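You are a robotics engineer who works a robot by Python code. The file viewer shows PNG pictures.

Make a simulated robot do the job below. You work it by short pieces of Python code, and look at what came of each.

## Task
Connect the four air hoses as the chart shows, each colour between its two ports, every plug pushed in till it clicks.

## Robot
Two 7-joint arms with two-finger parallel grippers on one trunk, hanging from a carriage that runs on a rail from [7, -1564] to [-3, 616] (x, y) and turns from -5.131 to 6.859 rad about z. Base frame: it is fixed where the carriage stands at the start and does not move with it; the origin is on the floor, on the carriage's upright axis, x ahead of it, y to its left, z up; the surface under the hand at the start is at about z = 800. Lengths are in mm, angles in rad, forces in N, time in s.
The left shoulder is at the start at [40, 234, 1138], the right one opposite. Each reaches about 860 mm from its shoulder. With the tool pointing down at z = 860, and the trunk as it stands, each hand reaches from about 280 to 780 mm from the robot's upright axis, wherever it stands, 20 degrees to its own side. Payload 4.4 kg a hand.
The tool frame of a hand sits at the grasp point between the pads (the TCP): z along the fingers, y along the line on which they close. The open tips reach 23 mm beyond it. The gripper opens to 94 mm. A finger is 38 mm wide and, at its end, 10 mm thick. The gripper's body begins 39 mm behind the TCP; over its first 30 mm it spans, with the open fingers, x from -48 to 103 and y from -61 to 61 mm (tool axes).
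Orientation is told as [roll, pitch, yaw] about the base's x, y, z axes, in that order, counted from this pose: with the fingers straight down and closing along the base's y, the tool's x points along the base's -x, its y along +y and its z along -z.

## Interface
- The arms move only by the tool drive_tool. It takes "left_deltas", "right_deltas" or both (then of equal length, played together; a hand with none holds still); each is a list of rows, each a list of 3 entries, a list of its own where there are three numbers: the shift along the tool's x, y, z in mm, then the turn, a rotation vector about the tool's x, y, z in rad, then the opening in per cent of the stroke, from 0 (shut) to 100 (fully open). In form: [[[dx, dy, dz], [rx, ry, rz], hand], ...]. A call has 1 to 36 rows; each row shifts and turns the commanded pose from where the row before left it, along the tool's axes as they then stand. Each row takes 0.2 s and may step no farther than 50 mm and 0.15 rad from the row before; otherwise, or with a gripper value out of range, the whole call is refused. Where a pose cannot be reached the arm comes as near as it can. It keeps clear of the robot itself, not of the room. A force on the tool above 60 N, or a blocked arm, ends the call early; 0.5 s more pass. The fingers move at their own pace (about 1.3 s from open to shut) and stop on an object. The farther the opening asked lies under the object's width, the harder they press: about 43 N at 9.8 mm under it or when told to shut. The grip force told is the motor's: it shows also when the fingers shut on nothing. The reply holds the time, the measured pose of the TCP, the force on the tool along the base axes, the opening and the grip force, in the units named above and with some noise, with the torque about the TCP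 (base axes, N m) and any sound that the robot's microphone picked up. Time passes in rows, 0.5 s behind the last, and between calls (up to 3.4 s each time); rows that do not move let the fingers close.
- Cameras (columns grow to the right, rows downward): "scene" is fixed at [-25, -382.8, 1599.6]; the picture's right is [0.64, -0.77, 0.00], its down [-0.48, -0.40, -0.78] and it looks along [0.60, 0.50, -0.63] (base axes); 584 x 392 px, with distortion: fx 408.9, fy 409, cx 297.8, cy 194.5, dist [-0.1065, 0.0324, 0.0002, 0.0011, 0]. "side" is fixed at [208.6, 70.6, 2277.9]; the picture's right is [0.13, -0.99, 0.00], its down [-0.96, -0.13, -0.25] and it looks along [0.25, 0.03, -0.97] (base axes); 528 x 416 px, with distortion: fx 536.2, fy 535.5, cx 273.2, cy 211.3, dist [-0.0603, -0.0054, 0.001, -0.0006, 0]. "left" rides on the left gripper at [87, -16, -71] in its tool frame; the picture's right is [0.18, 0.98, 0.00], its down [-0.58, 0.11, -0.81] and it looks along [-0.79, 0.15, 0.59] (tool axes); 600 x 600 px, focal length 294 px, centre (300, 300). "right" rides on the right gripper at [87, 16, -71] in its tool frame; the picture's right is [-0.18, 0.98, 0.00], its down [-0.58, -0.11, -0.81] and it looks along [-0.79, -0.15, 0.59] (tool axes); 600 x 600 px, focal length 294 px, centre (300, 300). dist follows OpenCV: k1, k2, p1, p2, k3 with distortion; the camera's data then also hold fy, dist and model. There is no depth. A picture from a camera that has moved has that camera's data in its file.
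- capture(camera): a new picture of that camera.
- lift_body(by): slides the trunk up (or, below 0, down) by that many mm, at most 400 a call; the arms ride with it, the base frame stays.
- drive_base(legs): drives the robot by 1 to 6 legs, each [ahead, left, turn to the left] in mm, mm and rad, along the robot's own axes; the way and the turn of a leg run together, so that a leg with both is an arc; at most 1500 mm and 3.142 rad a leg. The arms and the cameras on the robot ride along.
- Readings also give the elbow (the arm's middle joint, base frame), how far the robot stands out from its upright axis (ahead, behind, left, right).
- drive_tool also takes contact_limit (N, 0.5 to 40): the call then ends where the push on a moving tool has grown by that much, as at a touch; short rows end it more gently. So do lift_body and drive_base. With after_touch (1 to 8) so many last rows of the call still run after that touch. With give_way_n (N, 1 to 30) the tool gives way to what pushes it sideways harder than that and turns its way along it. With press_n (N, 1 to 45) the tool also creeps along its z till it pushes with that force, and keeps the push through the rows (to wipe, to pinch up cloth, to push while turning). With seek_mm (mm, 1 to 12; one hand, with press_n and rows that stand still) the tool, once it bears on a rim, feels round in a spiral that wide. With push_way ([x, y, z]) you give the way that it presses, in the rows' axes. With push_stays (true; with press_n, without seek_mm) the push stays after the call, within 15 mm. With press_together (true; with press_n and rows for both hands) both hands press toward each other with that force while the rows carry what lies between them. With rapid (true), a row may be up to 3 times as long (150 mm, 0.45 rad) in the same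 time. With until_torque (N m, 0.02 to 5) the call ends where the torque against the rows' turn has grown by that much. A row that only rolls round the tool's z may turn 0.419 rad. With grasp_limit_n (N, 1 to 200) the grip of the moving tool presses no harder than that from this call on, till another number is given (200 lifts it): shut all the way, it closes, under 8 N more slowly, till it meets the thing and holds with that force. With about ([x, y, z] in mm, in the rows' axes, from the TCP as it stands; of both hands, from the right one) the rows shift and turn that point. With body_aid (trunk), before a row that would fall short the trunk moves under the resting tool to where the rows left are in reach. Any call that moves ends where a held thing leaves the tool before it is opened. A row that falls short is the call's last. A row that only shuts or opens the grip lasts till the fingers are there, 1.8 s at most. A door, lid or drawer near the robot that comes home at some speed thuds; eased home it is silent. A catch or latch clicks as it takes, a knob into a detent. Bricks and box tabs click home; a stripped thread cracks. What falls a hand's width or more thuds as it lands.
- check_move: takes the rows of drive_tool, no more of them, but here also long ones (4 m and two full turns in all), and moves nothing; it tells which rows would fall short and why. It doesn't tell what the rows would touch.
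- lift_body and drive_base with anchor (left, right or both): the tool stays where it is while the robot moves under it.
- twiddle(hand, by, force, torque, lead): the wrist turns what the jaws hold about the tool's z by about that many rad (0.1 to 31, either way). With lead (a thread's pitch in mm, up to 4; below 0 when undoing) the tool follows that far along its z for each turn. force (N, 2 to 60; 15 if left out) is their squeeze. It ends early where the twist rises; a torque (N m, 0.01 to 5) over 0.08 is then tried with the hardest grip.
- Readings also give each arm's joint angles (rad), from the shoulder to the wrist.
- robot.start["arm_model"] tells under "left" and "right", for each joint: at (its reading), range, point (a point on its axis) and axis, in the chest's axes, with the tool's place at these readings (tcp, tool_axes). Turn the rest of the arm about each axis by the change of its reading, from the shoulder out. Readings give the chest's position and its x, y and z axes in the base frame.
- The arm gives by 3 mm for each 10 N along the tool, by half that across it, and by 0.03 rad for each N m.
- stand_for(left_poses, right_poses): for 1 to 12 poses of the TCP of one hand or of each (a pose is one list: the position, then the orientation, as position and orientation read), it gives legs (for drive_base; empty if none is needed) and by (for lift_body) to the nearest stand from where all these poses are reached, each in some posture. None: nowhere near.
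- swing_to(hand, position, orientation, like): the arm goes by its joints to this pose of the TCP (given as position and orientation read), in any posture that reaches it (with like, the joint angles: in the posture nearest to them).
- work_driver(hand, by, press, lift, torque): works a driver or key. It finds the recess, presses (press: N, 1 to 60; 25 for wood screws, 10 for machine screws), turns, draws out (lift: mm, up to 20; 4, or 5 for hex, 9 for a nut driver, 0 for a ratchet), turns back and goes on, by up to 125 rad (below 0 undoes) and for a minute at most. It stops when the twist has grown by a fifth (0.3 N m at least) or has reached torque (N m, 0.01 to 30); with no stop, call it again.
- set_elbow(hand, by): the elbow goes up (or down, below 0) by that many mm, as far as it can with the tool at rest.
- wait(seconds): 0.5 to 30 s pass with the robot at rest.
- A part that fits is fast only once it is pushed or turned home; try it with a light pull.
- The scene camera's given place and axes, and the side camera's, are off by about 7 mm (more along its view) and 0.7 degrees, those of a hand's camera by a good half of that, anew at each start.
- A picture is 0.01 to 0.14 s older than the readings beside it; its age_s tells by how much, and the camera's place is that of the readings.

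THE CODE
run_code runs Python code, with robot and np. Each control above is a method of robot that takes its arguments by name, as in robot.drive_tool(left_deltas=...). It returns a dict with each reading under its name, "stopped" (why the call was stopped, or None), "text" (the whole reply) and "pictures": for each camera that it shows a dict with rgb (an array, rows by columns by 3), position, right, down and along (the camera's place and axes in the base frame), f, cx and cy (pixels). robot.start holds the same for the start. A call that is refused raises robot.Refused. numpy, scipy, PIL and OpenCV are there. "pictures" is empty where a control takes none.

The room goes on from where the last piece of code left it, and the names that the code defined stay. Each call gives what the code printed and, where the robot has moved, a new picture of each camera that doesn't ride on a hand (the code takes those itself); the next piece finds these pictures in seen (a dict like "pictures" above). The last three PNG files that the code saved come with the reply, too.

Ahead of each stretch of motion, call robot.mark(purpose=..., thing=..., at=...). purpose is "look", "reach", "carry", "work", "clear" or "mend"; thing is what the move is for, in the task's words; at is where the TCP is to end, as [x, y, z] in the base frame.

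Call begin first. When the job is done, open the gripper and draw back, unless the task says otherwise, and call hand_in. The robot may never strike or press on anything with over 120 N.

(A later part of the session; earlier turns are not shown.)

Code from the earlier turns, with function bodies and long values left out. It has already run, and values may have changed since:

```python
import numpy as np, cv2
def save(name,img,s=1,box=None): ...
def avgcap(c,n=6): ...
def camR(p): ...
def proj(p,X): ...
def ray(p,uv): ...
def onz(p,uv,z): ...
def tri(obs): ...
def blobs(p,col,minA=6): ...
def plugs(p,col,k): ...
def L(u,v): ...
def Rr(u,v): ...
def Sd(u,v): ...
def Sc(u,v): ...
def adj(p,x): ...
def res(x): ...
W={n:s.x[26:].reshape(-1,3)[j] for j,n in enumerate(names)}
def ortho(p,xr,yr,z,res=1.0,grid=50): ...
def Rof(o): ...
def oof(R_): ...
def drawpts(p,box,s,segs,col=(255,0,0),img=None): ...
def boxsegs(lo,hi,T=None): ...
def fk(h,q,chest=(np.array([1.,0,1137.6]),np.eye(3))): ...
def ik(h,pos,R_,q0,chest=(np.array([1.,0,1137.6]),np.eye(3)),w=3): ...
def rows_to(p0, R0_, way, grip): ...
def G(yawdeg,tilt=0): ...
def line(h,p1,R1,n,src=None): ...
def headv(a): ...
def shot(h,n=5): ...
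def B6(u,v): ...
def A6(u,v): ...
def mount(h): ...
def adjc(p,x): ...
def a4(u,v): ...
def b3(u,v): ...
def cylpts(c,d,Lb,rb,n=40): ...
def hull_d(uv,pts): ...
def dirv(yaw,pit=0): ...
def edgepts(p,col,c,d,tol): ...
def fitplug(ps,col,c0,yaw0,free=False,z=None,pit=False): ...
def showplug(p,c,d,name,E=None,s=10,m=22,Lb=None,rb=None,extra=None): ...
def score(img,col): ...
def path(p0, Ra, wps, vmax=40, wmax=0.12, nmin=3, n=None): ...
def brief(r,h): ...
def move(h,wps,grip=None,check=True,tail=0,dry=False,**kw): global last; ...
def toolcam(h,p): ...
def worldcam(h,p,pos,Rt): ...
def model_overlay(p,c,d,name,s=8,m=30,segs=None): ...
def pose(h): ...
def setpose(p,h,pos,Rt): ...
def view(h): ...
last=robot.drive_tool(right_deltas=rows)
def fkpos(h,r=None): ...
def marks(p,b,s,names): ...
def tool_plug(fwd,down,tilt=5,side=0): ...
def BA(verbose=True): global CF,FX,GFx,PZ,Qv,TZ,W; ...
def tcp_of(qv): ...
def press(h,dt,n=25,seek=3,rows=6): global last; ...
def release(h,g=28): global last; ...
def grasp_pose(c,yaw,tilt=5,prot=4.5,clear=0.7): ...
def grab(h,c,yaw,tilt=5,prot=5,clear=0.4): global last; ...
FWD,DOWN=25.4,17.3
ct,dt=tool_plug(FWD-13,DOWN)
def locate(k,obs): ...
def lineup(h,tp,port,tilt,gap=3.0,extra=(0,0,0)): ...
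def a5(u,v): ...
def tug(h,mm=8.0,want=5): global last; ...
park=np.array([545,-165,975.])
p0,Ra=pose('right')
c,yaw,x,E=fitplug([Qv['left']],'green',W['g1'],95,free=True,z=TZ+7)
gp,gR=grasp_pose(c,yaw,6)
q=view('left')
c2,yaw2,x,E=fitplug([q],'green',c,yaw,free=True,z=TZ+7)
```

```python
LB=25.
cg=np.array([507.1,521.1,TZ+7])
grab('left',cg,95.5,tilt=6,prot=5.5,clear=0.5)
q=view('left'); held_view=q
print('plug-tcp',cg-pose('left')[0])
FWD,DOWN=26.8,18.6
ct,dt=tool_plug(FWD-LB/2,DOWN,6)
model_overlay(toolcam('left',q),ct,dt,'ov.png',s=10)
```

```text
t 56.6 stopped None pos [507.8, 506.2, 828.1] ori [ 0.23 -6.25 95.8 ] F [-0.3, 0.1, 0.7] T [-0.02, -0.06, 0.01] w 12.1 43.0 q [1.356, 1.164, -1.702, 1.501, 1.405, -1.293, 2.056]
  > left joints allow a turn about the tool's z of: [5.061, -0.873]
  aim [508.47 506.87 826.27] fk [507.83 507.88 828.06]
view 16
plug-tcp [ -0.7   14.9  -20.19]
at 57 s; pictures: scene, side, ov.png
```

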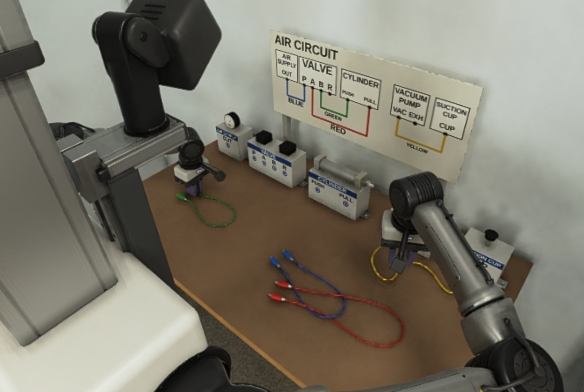

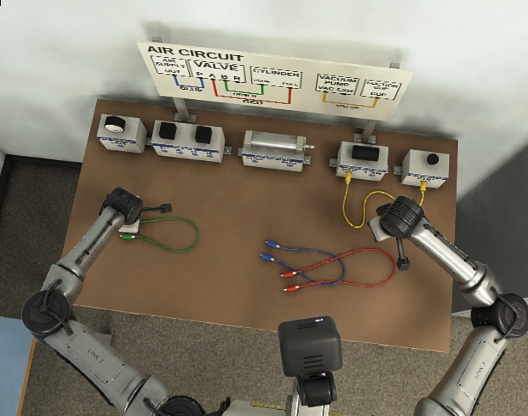

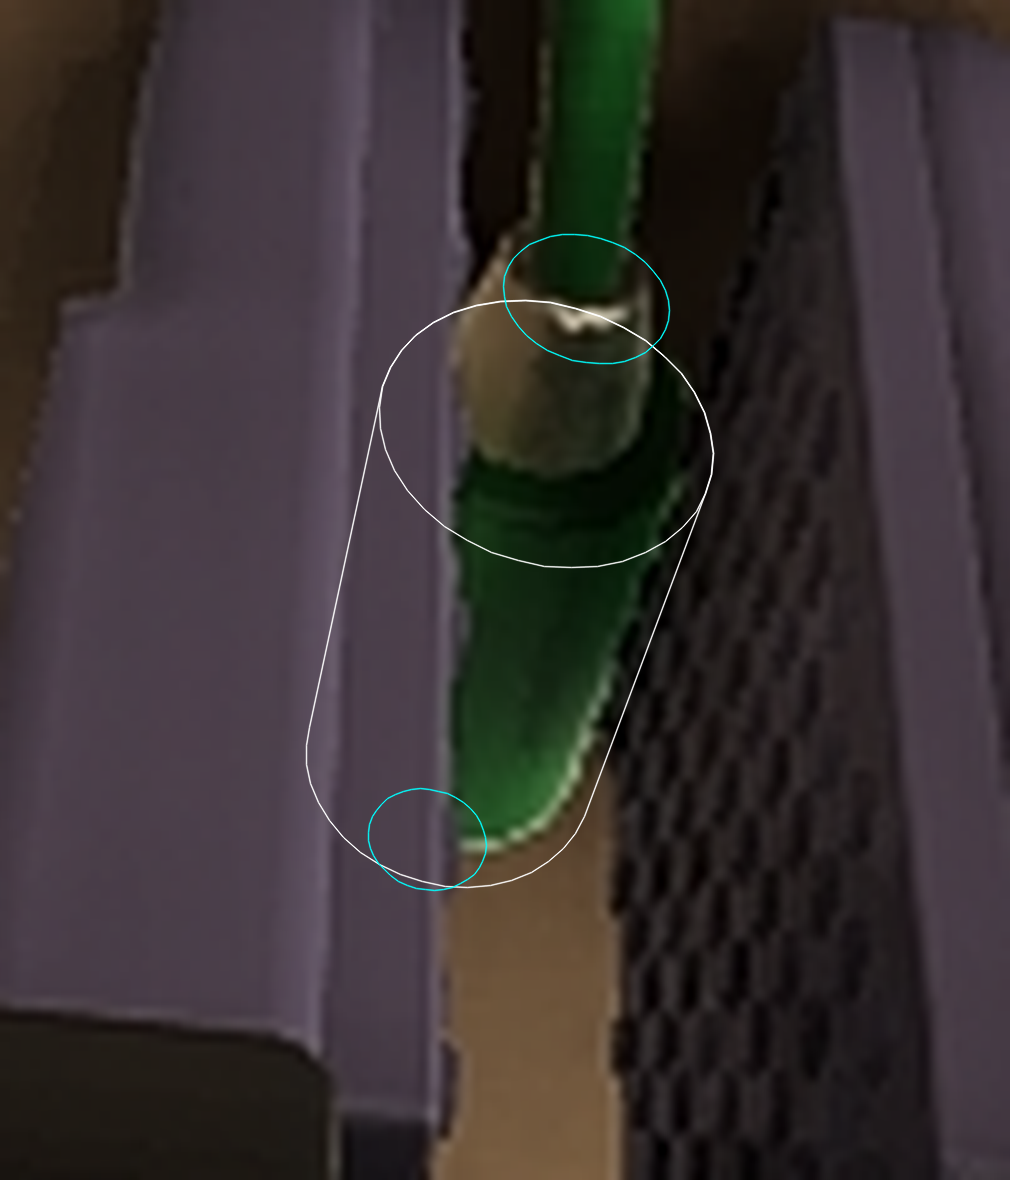

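```python
print('fk before',fk('left',[1.375,1.19,-1.656,1.525,1.414,-1.347,2.032],(np.array(last['chest position']),np.eye(3)))[0])
p0,Ra=pose('left')
robot.mark(purpose='mend',thing='green plug, gripped too shallow',at=(p0+[0,0,-2.5]).tolist())
rows=rows_to(p0,Ra,[(p0,Ra),(p0+[0,0,-1.5],Ra),(p0+[0,0,-2.7],Ra),(p0+[0,0,-2.7],Ra),(p0+[0,0,-2.7],Ra)],[20,20,20,20,0])
last=robot.drive_tool(left_deltas=rows); brief(last,'left'); print(fkpos('left'))
q=view('left'); held_view=q
model_overlay(toolcam('left',q),ct,dt,'ov.png',s=10)
```

```text
fk before [507.91 511.06 854.  ]
t 58.6 stopped None pos [507.5, 507.3, 824.3] ori [ 0.23 -6.25 95.8 ] F [-0.6, 0.8, 0.0] T [0.03, 0.01, -0.01] w 12.3 43.3 q [1.349, 1.162, -1.702, 1.496, 1.403, -1.286, 2.054]
  > left joints allow a turn about the tool's z of: [5.061, -0.873]
[507.69 508.54 824.62]
view 17
at 59 s; pictures: scene, side, ov.png
```

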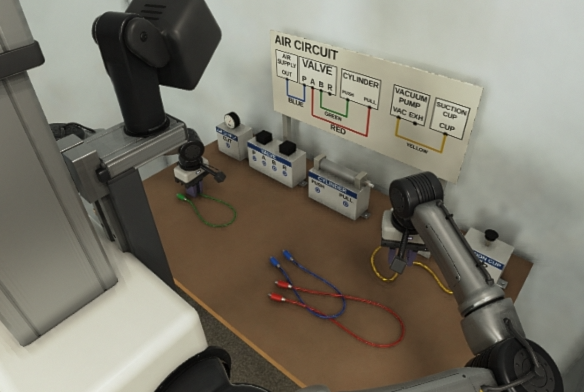

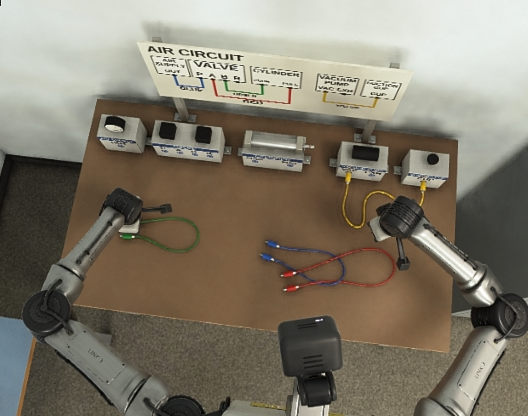

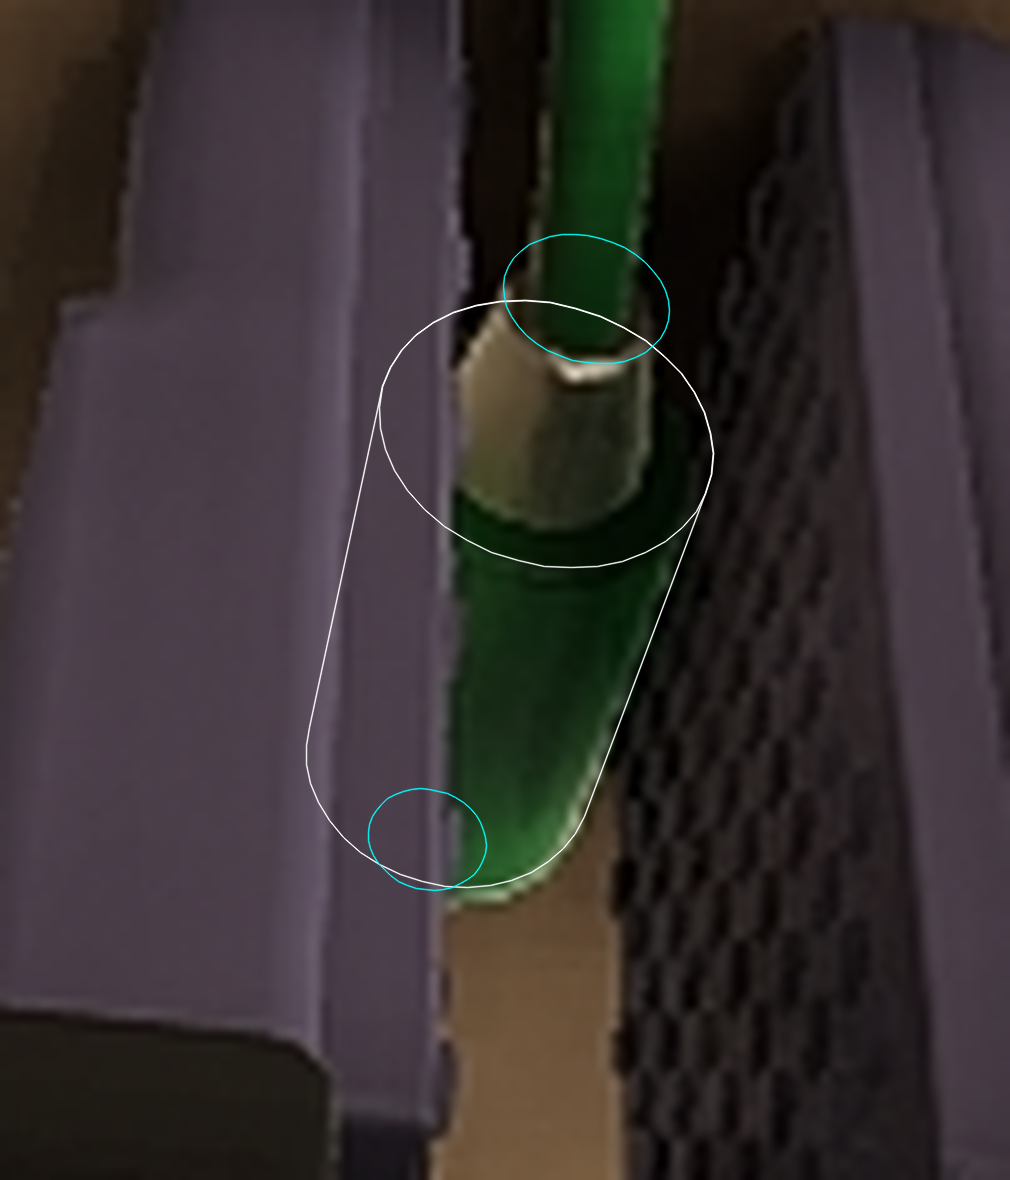

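```python
def pose(h): return 0.5*(np.array(last[h+'_position'],float)+fkpos(h)),Rof(last[h+'_orientation'])
FWD,DOWN=26.8,17.7; TILT=6.2
ct,dt=tool_plug(FWD-LB/2,DOWN,TILT)
p0,Ra=pose('left')
pre=np.array([FX-FWD-10-25,W['PUSH'][1]-3,PZ+DOWN+1])
robot.mark(purpose='carry',thing='green hose plug to the cylinder port PUSH',at=[FX-FWD,float(W['PUSH'][1]),PZ+DOWN])
move('left',[(p0+[2,-4,45],G(88,TILT)),(np.array([530,400,905.]),G(45,TILT)),(np.array([595,225,882.]),G(6,TILT)),(pre,G(0,TILT))],vmax=32,wmax=0.12)
q=view('left'); print(fkpos('left')); save('a.png',q['rgb'],2)
save('b.png',marks(q,(0,190,600,370),3,list(W)))
```

```text
t 63.1 stopped None pos [659.7, 184.1, 865.6] ori [-0.29 -6.42  0.06] F [0.1, -0.3, -0.3] T [-0.01, 0.0, 0.0] w 12.4 43.0 q [1.435, 0.475, -1.653, 1.203, 1.435, -1.309, 0.756]
  > left joints allow a turn about the tool's z of: [3.665, -2.269]
  aim [658.58 184.96 863.14] [-0.  -6.2 -0. ]
view 18
[658.97 184.09 865.71]
at 63 s; pictures: scene, side, a.png, b.png
```

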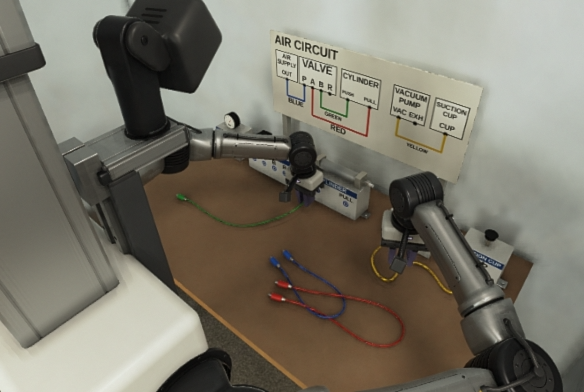

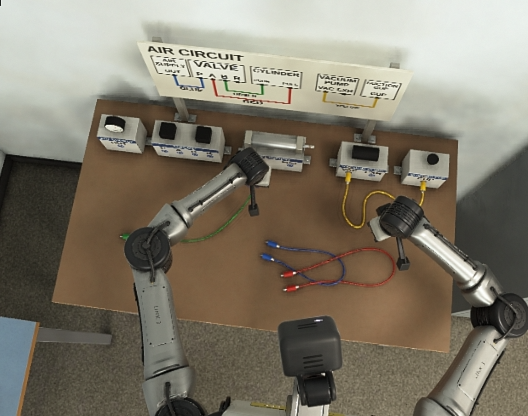

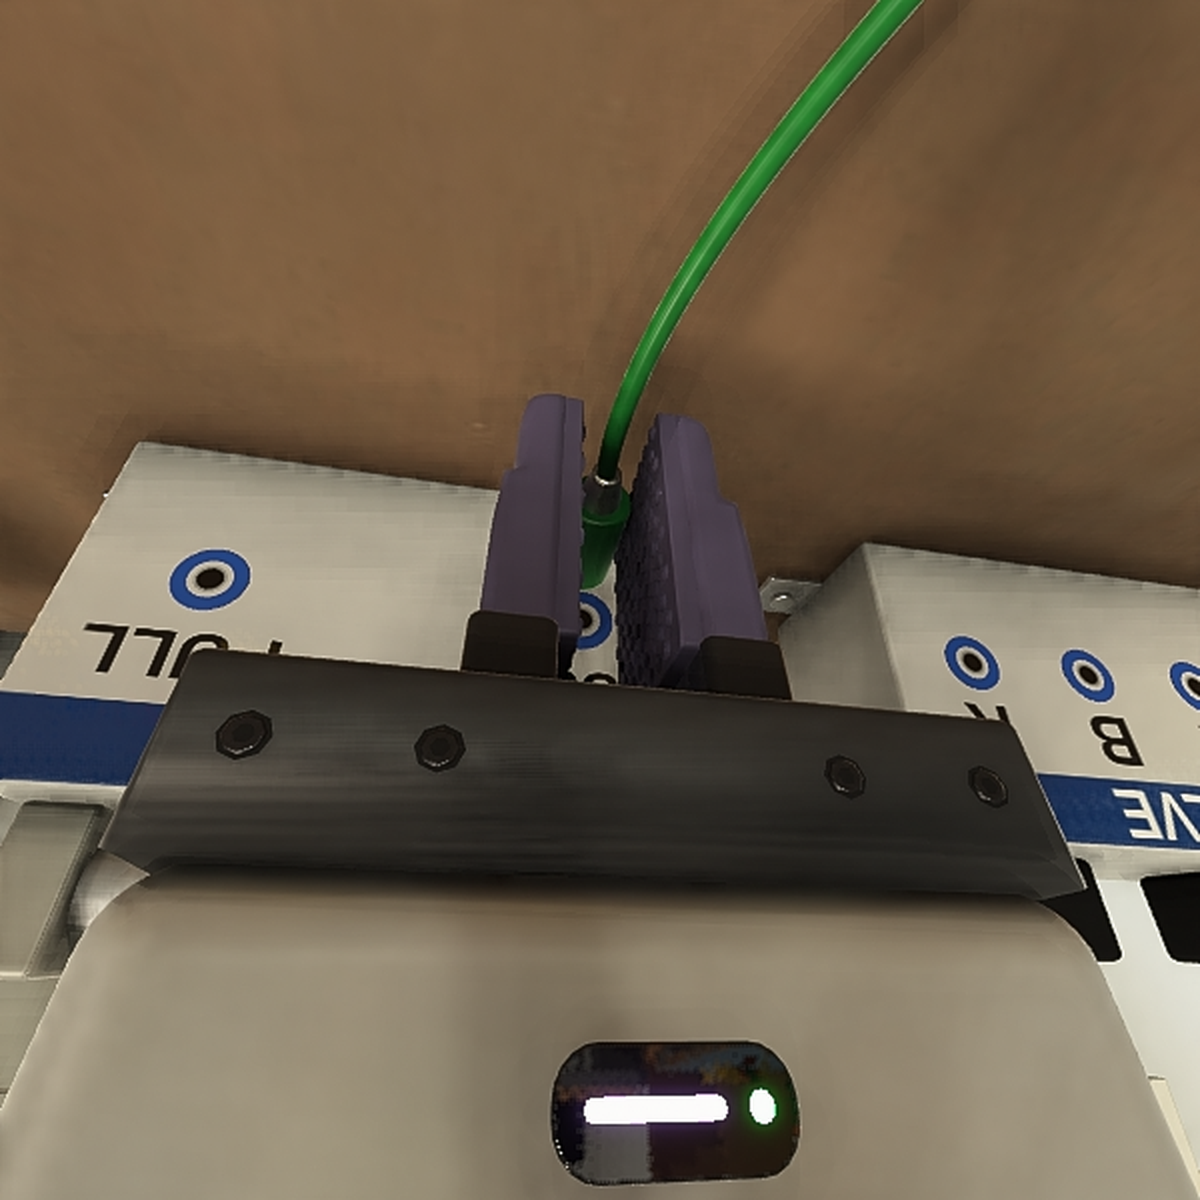

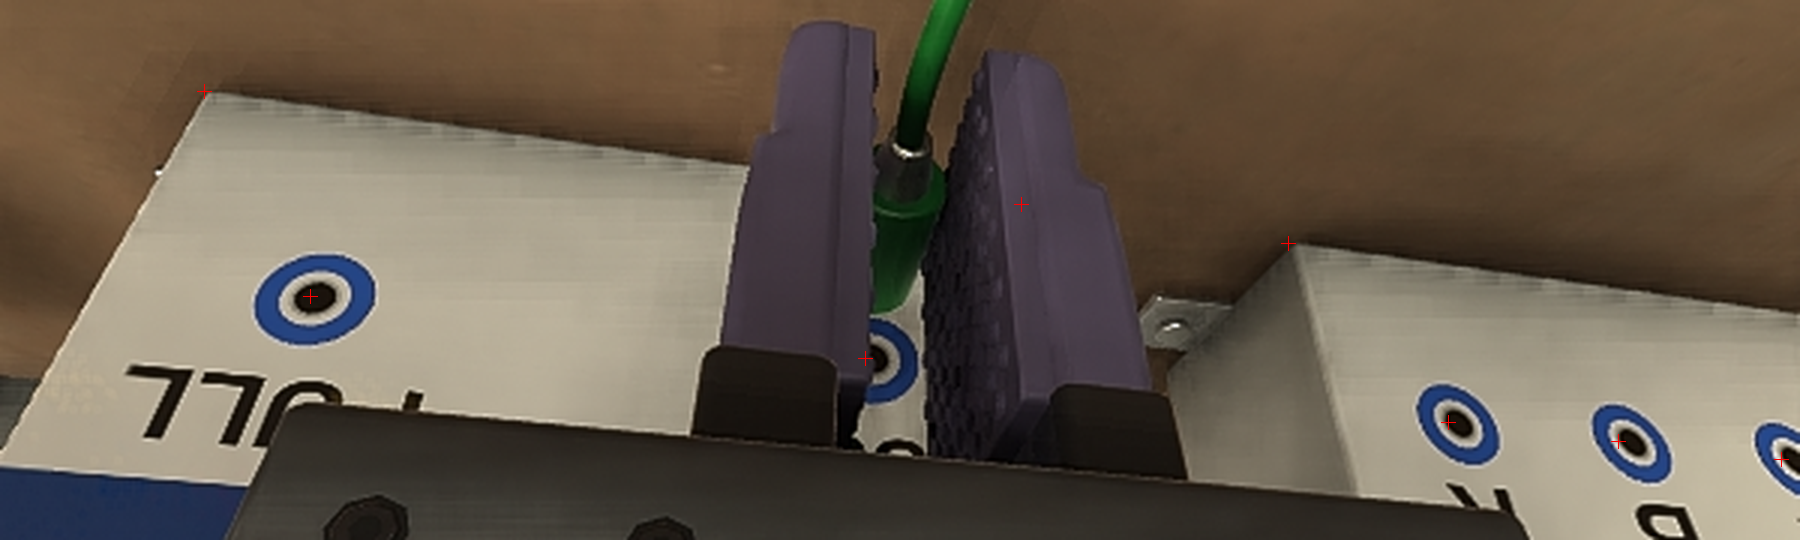

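```python
def a3(u,v): return (u/3,190+v/3)
tp=locate('v18',dict(PULL=a3(315,297),PUSH=a3(874,360),R=a3(1458,423),B=a3(1632,443),cylBR=a3(209,91),valveBR=a3(1294,242)))
BA()
tp,tR=tcp_of(Qv['v18']); print(tp,np.degrees(oof(tR)),W['PUSH']-tp)
model_overlay(toolcam('left',q),ct,dt,'ov.png',s=10)
```

```text
res px [ 0.1   0.08 -0.62 -0.41  0.24  0.2  -0.62 -0.3  -0.04  0.03  0.98  0.36] tcp by picture [660.42 183.01 865.14] [-0.32 -6.41 -0.06] vs reading [ 1.08 -1.09 -0.52]
cost 45.36203224490109 table,plugr,portz,facex [800.35   6.95 844.17 720.46]
[[-0.67  1.42  2.87 -0.05  3.4  -0.32]
 [ 1.09 -0.51 -2.17  5.07  6.29  6.87]]
['left', 'right', 'v0', 'v4', 'v11', 'v12', 'v18']
[[ 0.08 -0.36  0.41 -0.16  0.55  1.66]
 [ 0.14  0.4  -0.96 -0.9   1.78  0.5 ]
 [-0.67  0.11 -0.22  1.1  -0.84  1.3 ]
 [ 0.34 -1.46 -0.31  1.66  0.6   0.67]
 [ 0.01  0.49 -0.48 -0.68 -0.44 -0.15]
 [-0.77 -0.08 -0.08  0.   -1.18  0.11]
 [-0.5  -0.15  0.92  0.38 -1.48  0.4 ]]
OUT [720.41 577.6  844.13] {}
P [720.48 449.51 844.06] {}
A [720.38 405.24 844.16] {}
B [720.26 361.22 844.2 ] {'right': [0.6, 0.1]}
R [720.28 317.48 844.18] {}
PUSH [720.54 188.86 844.21] {}
PULL [720.37  87.65 844.11] {}
VAC [720.54 -78.58 844.2 ] {}
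EXH [ 720.33 -144.48  844.24] {}
CUP [ 720.45 -291.3   844.22] {}
valveBR [720.58 288.52 800.32] {'right': [-0.7, -0.1]}
g1 [507.05 524.18 807.37] {'side': [-0.8, 0.0]}
[660.14 183.56 865.05] [-0.31 -6.4  -0.03] [ 60.39   5.31 -20.84]
at 63 s; pictures: ov.png
```

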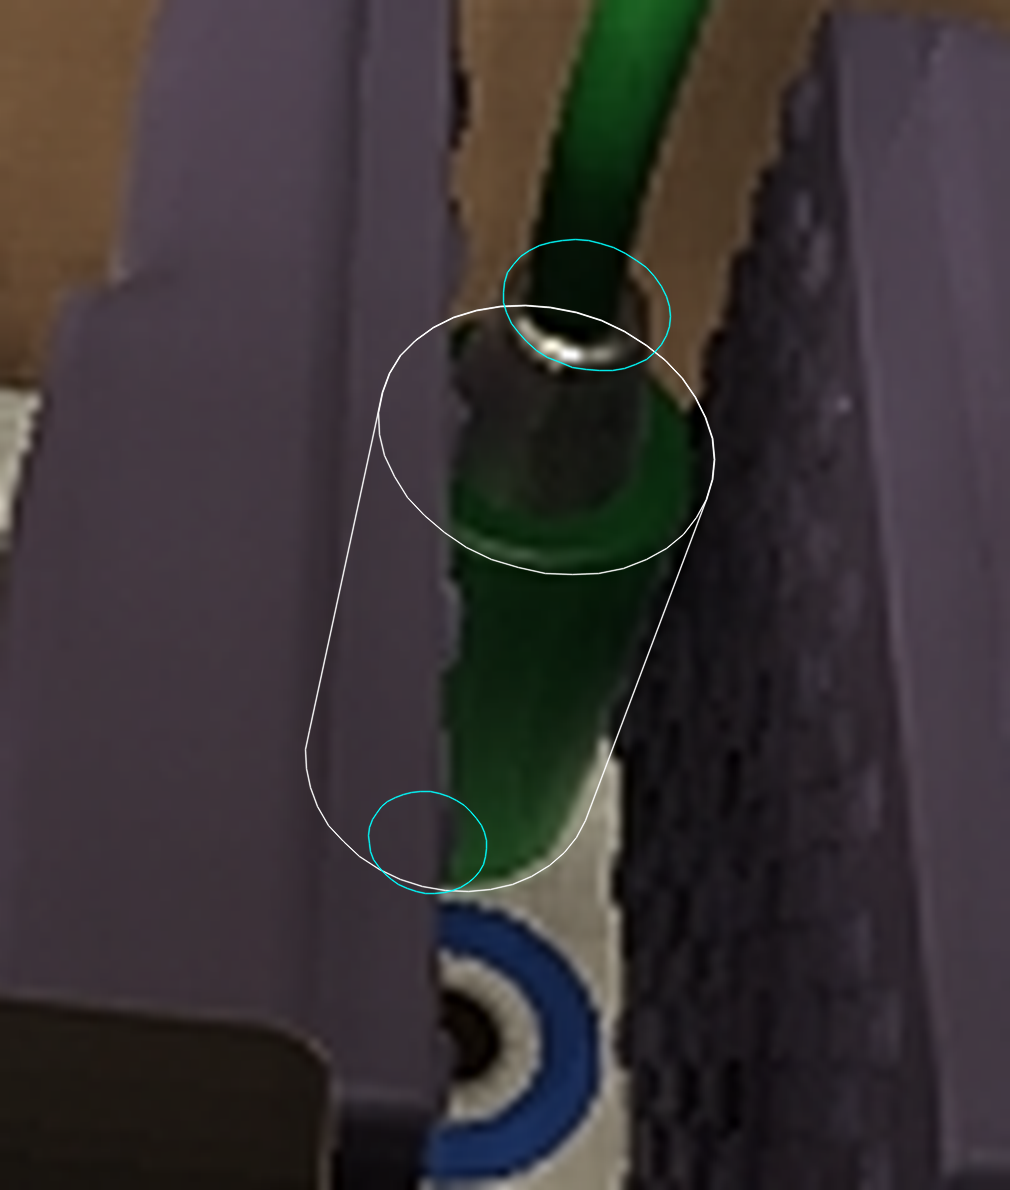

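```python
lineup('left',tp,'PUSH',TILT,gap=3.5,extra=(0,0.7,0))
q=view('left')
save('b.png',marks(q,(0,170,600,370),3,list(W)))
tgt=np.array([FX-FWD-13.5,W['PUSH'][1],W['PUSH'][2]+DOWN])
err=pose('left')[0]-tgt; print('err',err)
if np.linalg.norm(err[1:])<3:
    robot.mark(purpose='work',thing='green plug, pushed into PUSH till it clicks',at=[FX-FWD,float(W['PUSH'][1]),PZ+DOWN])
    press('left',dt,n=25,seek=4)
    q=view('left'); print(fkpos('left'))
    save('c.png',marks(q,(0,150,600,370),3,list(W)))
```

```text
shift [20.02  6.01 -3.14]
t 64.5 stopped None pos [679.4, 190.5, 863.4] ori [ 0.11 -6.02  0.06] F [0.7, -0.4, -0.6] T [0.01, 0.04, 0.0] w 12.4 43.0 q [1.426, 0.428, -1.641, 1.075, 1.447, -1.312, 0.672]
  > left joints allow a turn about the tool's z of: [3.665, -2.269]
  aim [679.35 190.1  862.51] [ 0.  -6.2  0. ]
  target [680.16 188.86 861.91] fk [678.92 190.51 862.39]
view 19
err [-1.    1.64  0.99]
t 69.1 stopped stopped in row 6 (left hand): it sank and bears again, or is held from two sides; the commanded pose is now the measured one pos [690.7, 188.4, 865.2] ori [ 0.34 -4.07  0.4 ] F [-8.6, 1.4, 1.2] T [-0.02, -0.21, 0.12] w 12.2 43.4 q [1.424, 0.368, -1.62, 0.948, 1.473, -1.351, 0.604]
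  > left joints allow a turn about the tool's z of: [3.491, -2.443]
  > the left tool went since the first touch: [7.4, -0.5, 1.2]
  > heard: snap
  > stopped in row 6 (left hand): it sank and bears again, or is held from two sides; the commanded pose is now the measured one
view 20
[690.17 188.45 864.4 ]
at 69 s; pictures: scene, side, b.png, c.png
```

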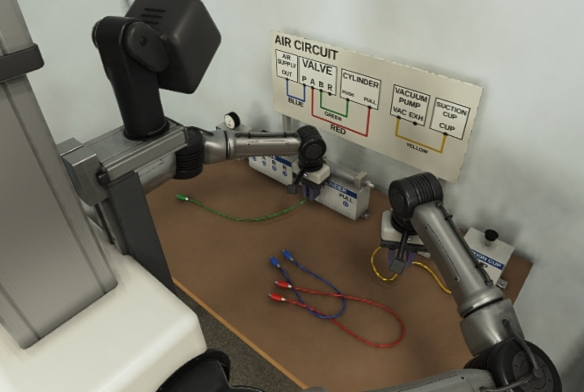

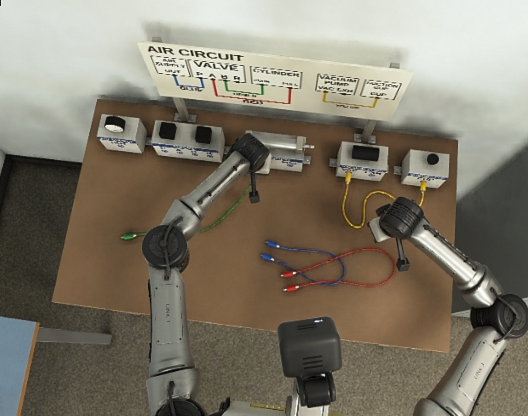

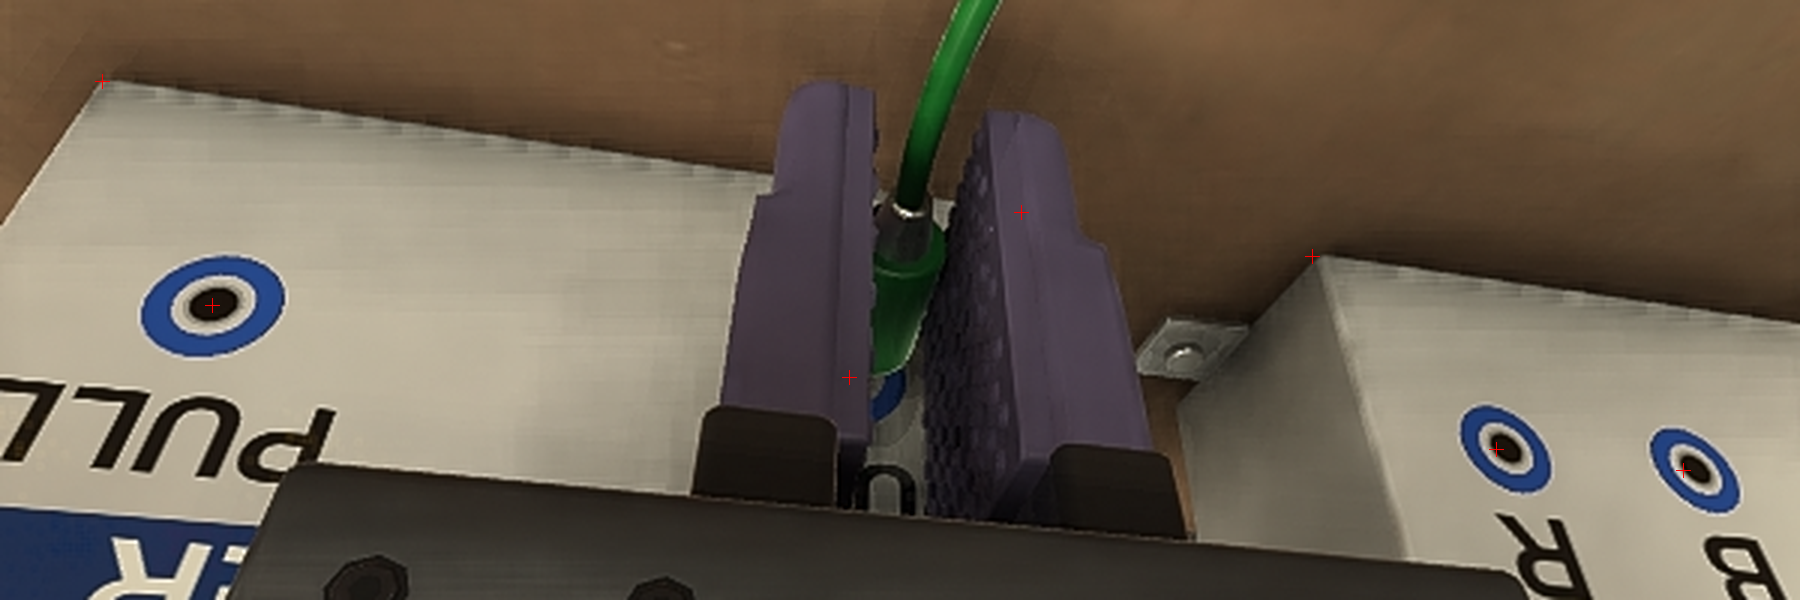

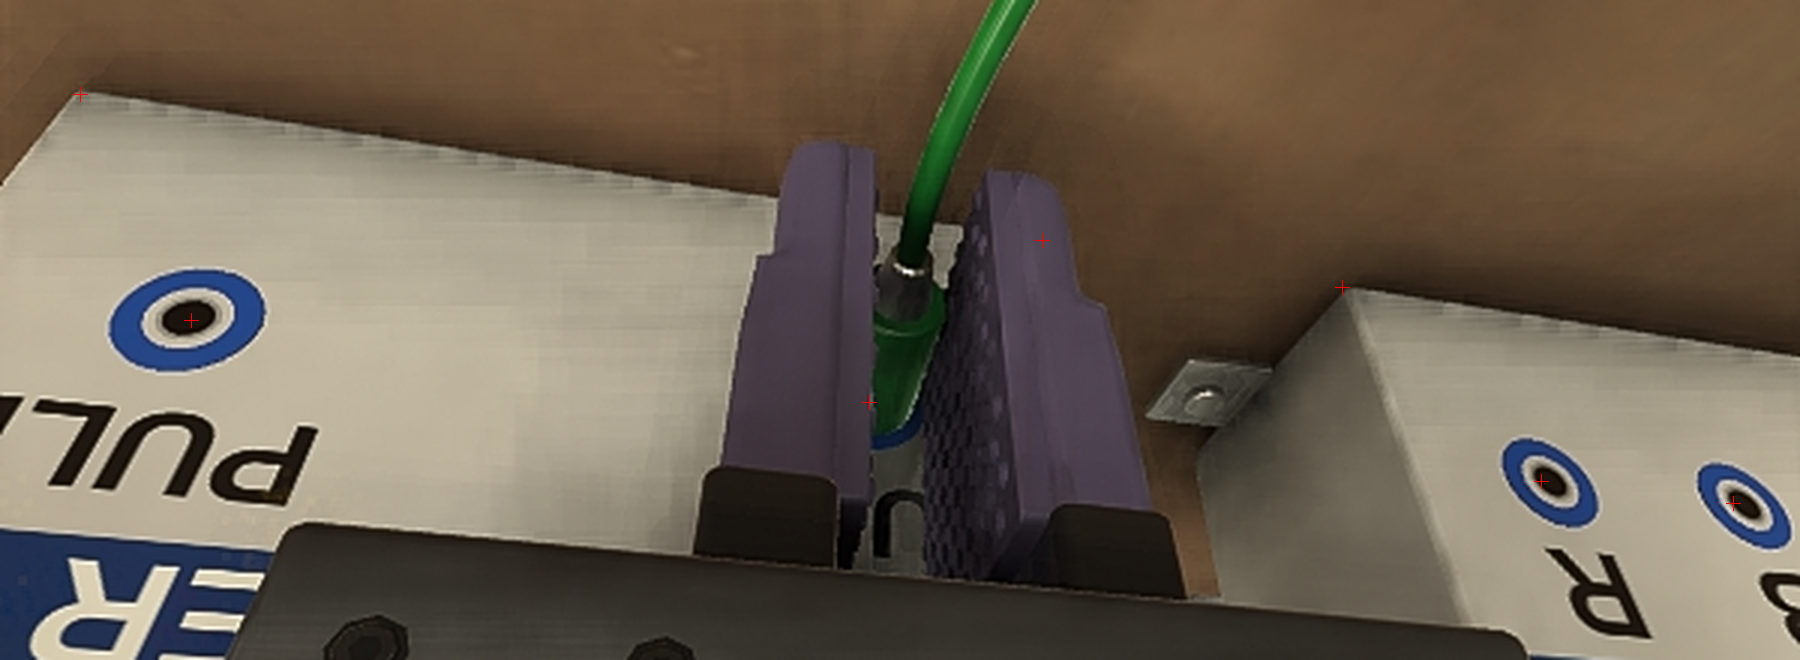

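```python
robot.mark(purpose='work',thing='green plug in PUSH, light pull to check it',at=(pose('left')[0]-[1,0,0]).tolist())
went,F=tug('left',7.5)
if F>2.5 and went[0]>-2:
    robot.mark(purpose='clear',thing='green plug in PUSH',at=(pose('left')[0]+[-18,0,40]).tolist())
    release('left',28)
q=view('left')
save('c.png',marks(q,(0,150,600,370),3,list(W)))
def seat(q,port,name,s=10):
    c=np.array([FX-LB/2,W[port][1],W[port][2]]); a=np.linspace(0,2*np.pi,41)
    ring=[W[port]+9.6*np.array([0,np.cos(t),np.sin(t)]) for t in a]
    return model_overlay(q,c,np.array([1.,0,0]),name,s=s,m=20,segs=list(zip(ring[:-1],ring[1:])))
seat(q,'PUSH','ov.png')
scn=adjc(avgcap('scene',4),CF['scene']); sd=adjc(avgcap('side',4),CF['side'])
save('b.png',ortho(sd,(400,700),(300,620),807,0.3))
c,yaw,x,E=fitplug([sd,scn],'green',W['g2'],95,z=TZ+7)
```

```text
t 70.6 stopped None pos [690.6, 188.4, 865.2] ori [ 0.34 -4.07  0.4 ] F [8.2, -0.2, -7.0] T [0.01, 0.09, -0.01] w 12.2 43.2 q [1.421, 0.379, -1.62, 0.969, 1.47, -1.351, 0.614]
  > left joints allow a turn about the tool's z of: [3.491, -2.443]
  went [-0.32  1.04 -0.64]
t 72.2 stopped None pos [690.6, 188.4, 865.2] ori [ 0.17 -4.18  0.4 ] F [0.2, -0.4, -0.6] T [-0.03, -0.02, -0.01] w 26.6 0.0 q [1.421, 0.375, -1.616, 0.963, 1.468, -1.351, 0.611]
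  > left joints allow a turn about the tool's z of: [3.491, -2.443]
view 21
green c [467.65 514.16 807.35] yaw 107.7 L,r [25.    7.28] pit -0.0 rms 0.40557796223568043
at 72 s; pictures: scene, side, c.png, ov.png, b.png
```

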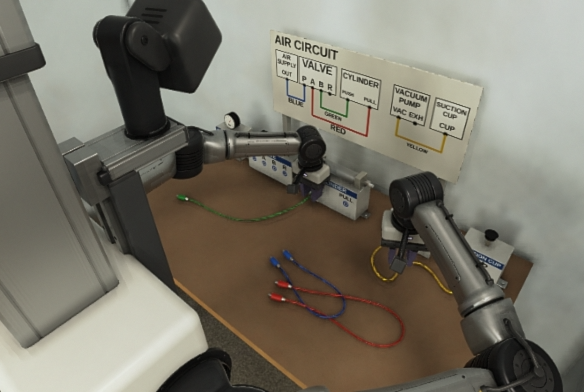

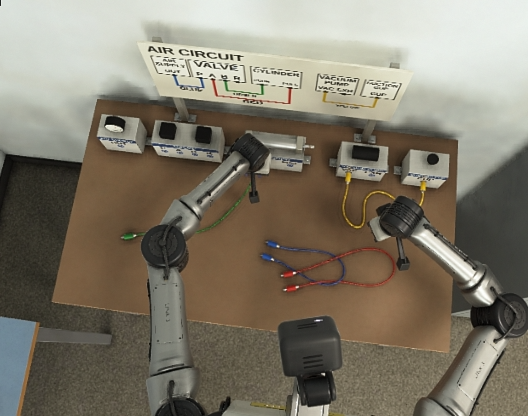

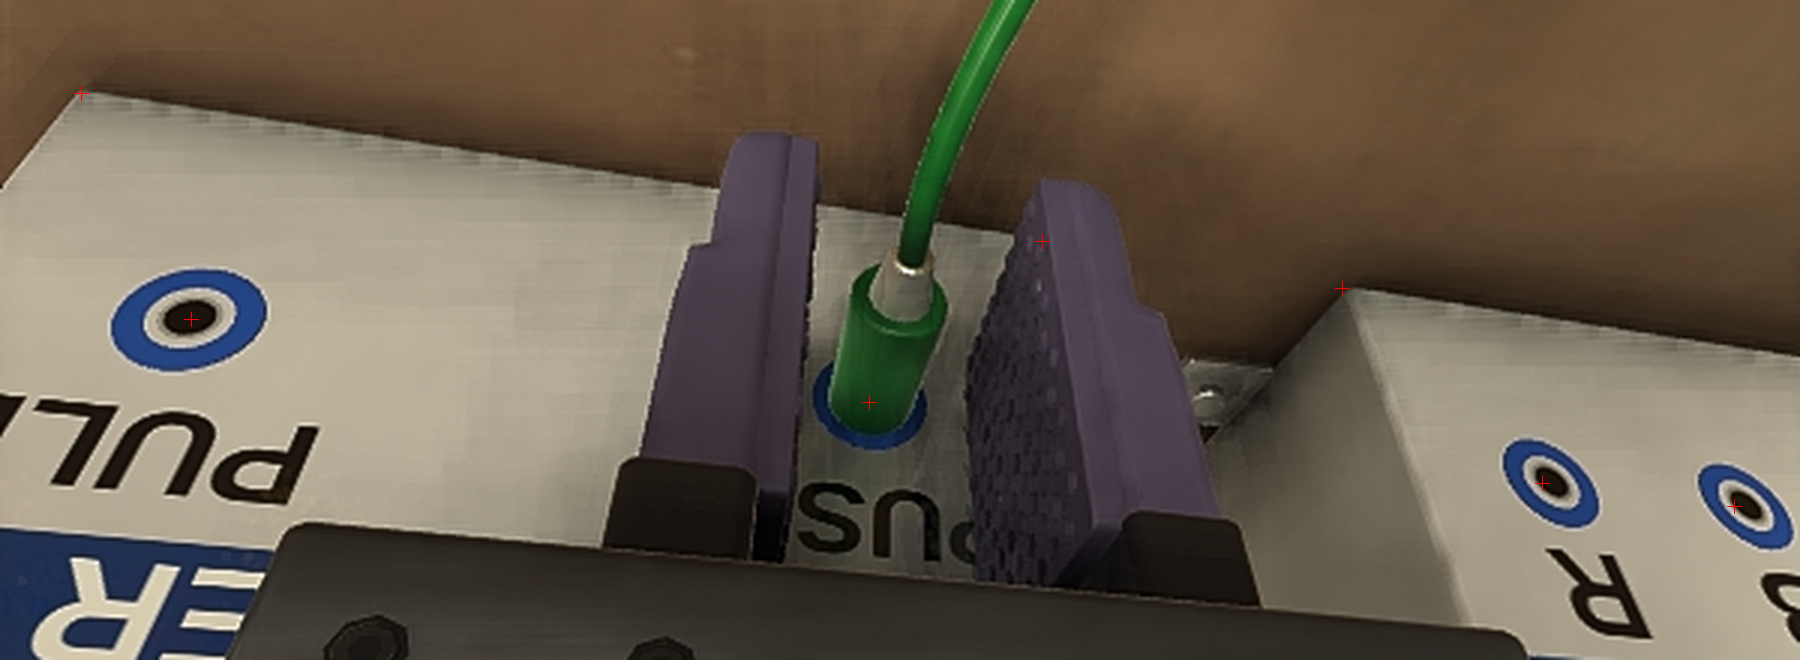

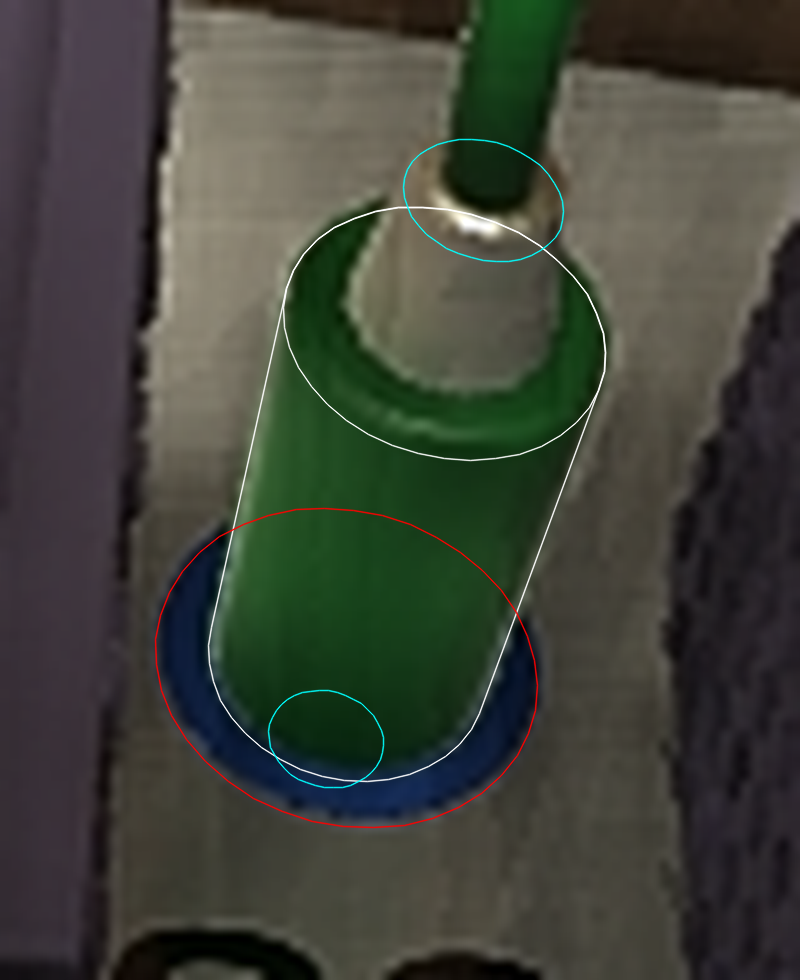

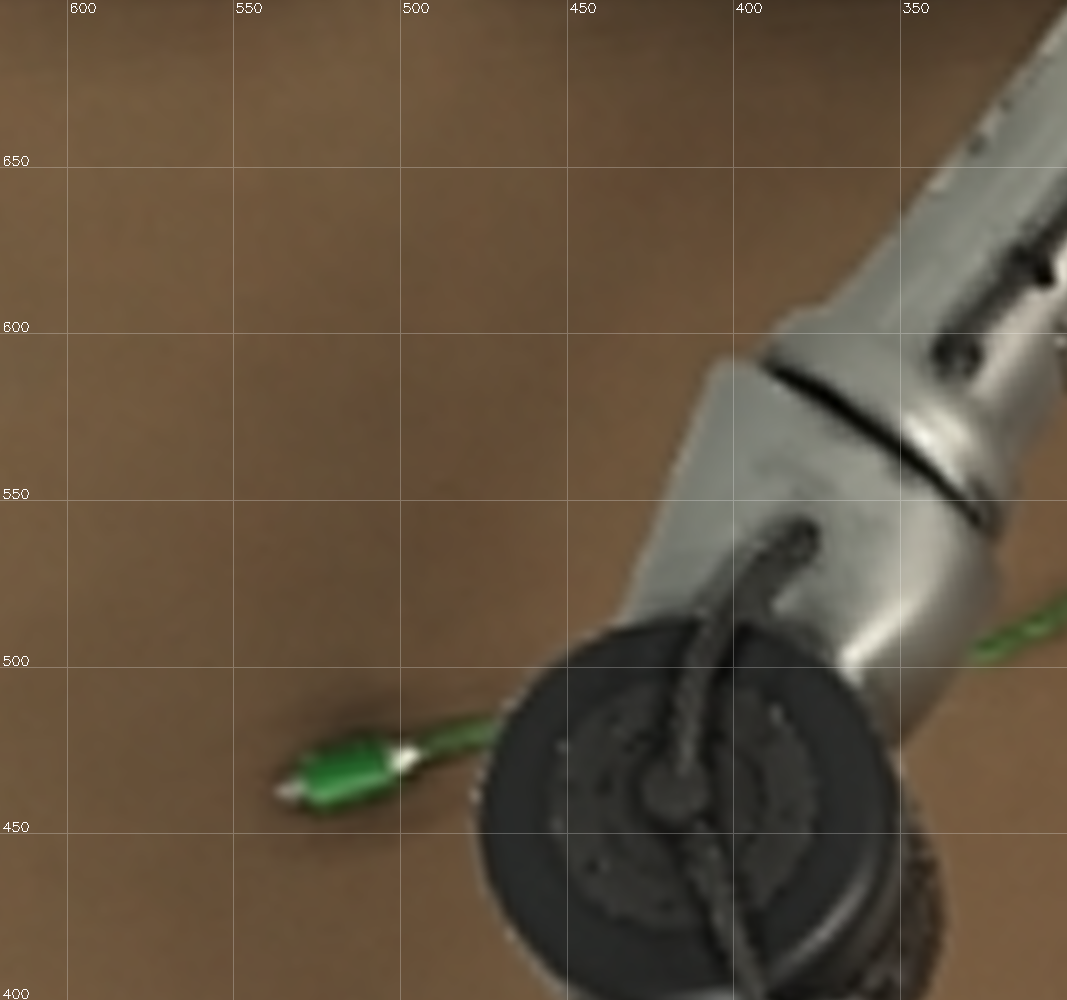

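```python
TZ=800.2
cg=np.array([467.8,516,TZ+7]); gp,gR=grasp_pose(cg,106,6.5,6,0.0); print(gp)
robot.mark(purpose='reach',thing='green hose, second plug',at=gp.tolist())
p0,Ra=pose('left'); off=np.array([5,0,0])
move('left',[(p0+[-14,0,38],G(0,5)),(np.array([590,340,920.]),G(45,6)),(gp+off+[8,-22,68],G(100,6.5)),(gp+off+[0,0,28],gR)],vmax=40,wmax=0.125)
q=view('left'); print(pose('left')[0])
c2,yaw2,x,E=fitplug([q],'green',cg,106,free=True,z=TZ+7)
model_overlay(q,c2,headv(yaw2),'ov.png',s=8); save('a.png',q['rgb'],2)
```

```text
[471.93 501.6  825.2 ]
t 77.3 stopped None pos [475.1, 502.1, 854.8] ori [ -0.17  -6.53 105.77] F [-0.5, -0.3, -0.2] T [-0.01, 0.0, -0.05] w 26.6 0.0 q [1.356, 1.264, -1.635, 1.662, 1.389, -1.382, 2.278]
  > left joints allow a turn about the tool's z of: [5.236, -0.698]
  aim [476.93 501.6  853.2 ] [  0.   -6.5 106. ]
view 22
[475.29 502.56 854.41]
green c [467.   514.24 807.2 ] yaw 107.1 L,r [24.61  6.81] pit -0.0 rms 0.33952414019669097
at 77 s; pictures: scene, side, ov.png, a.png
```

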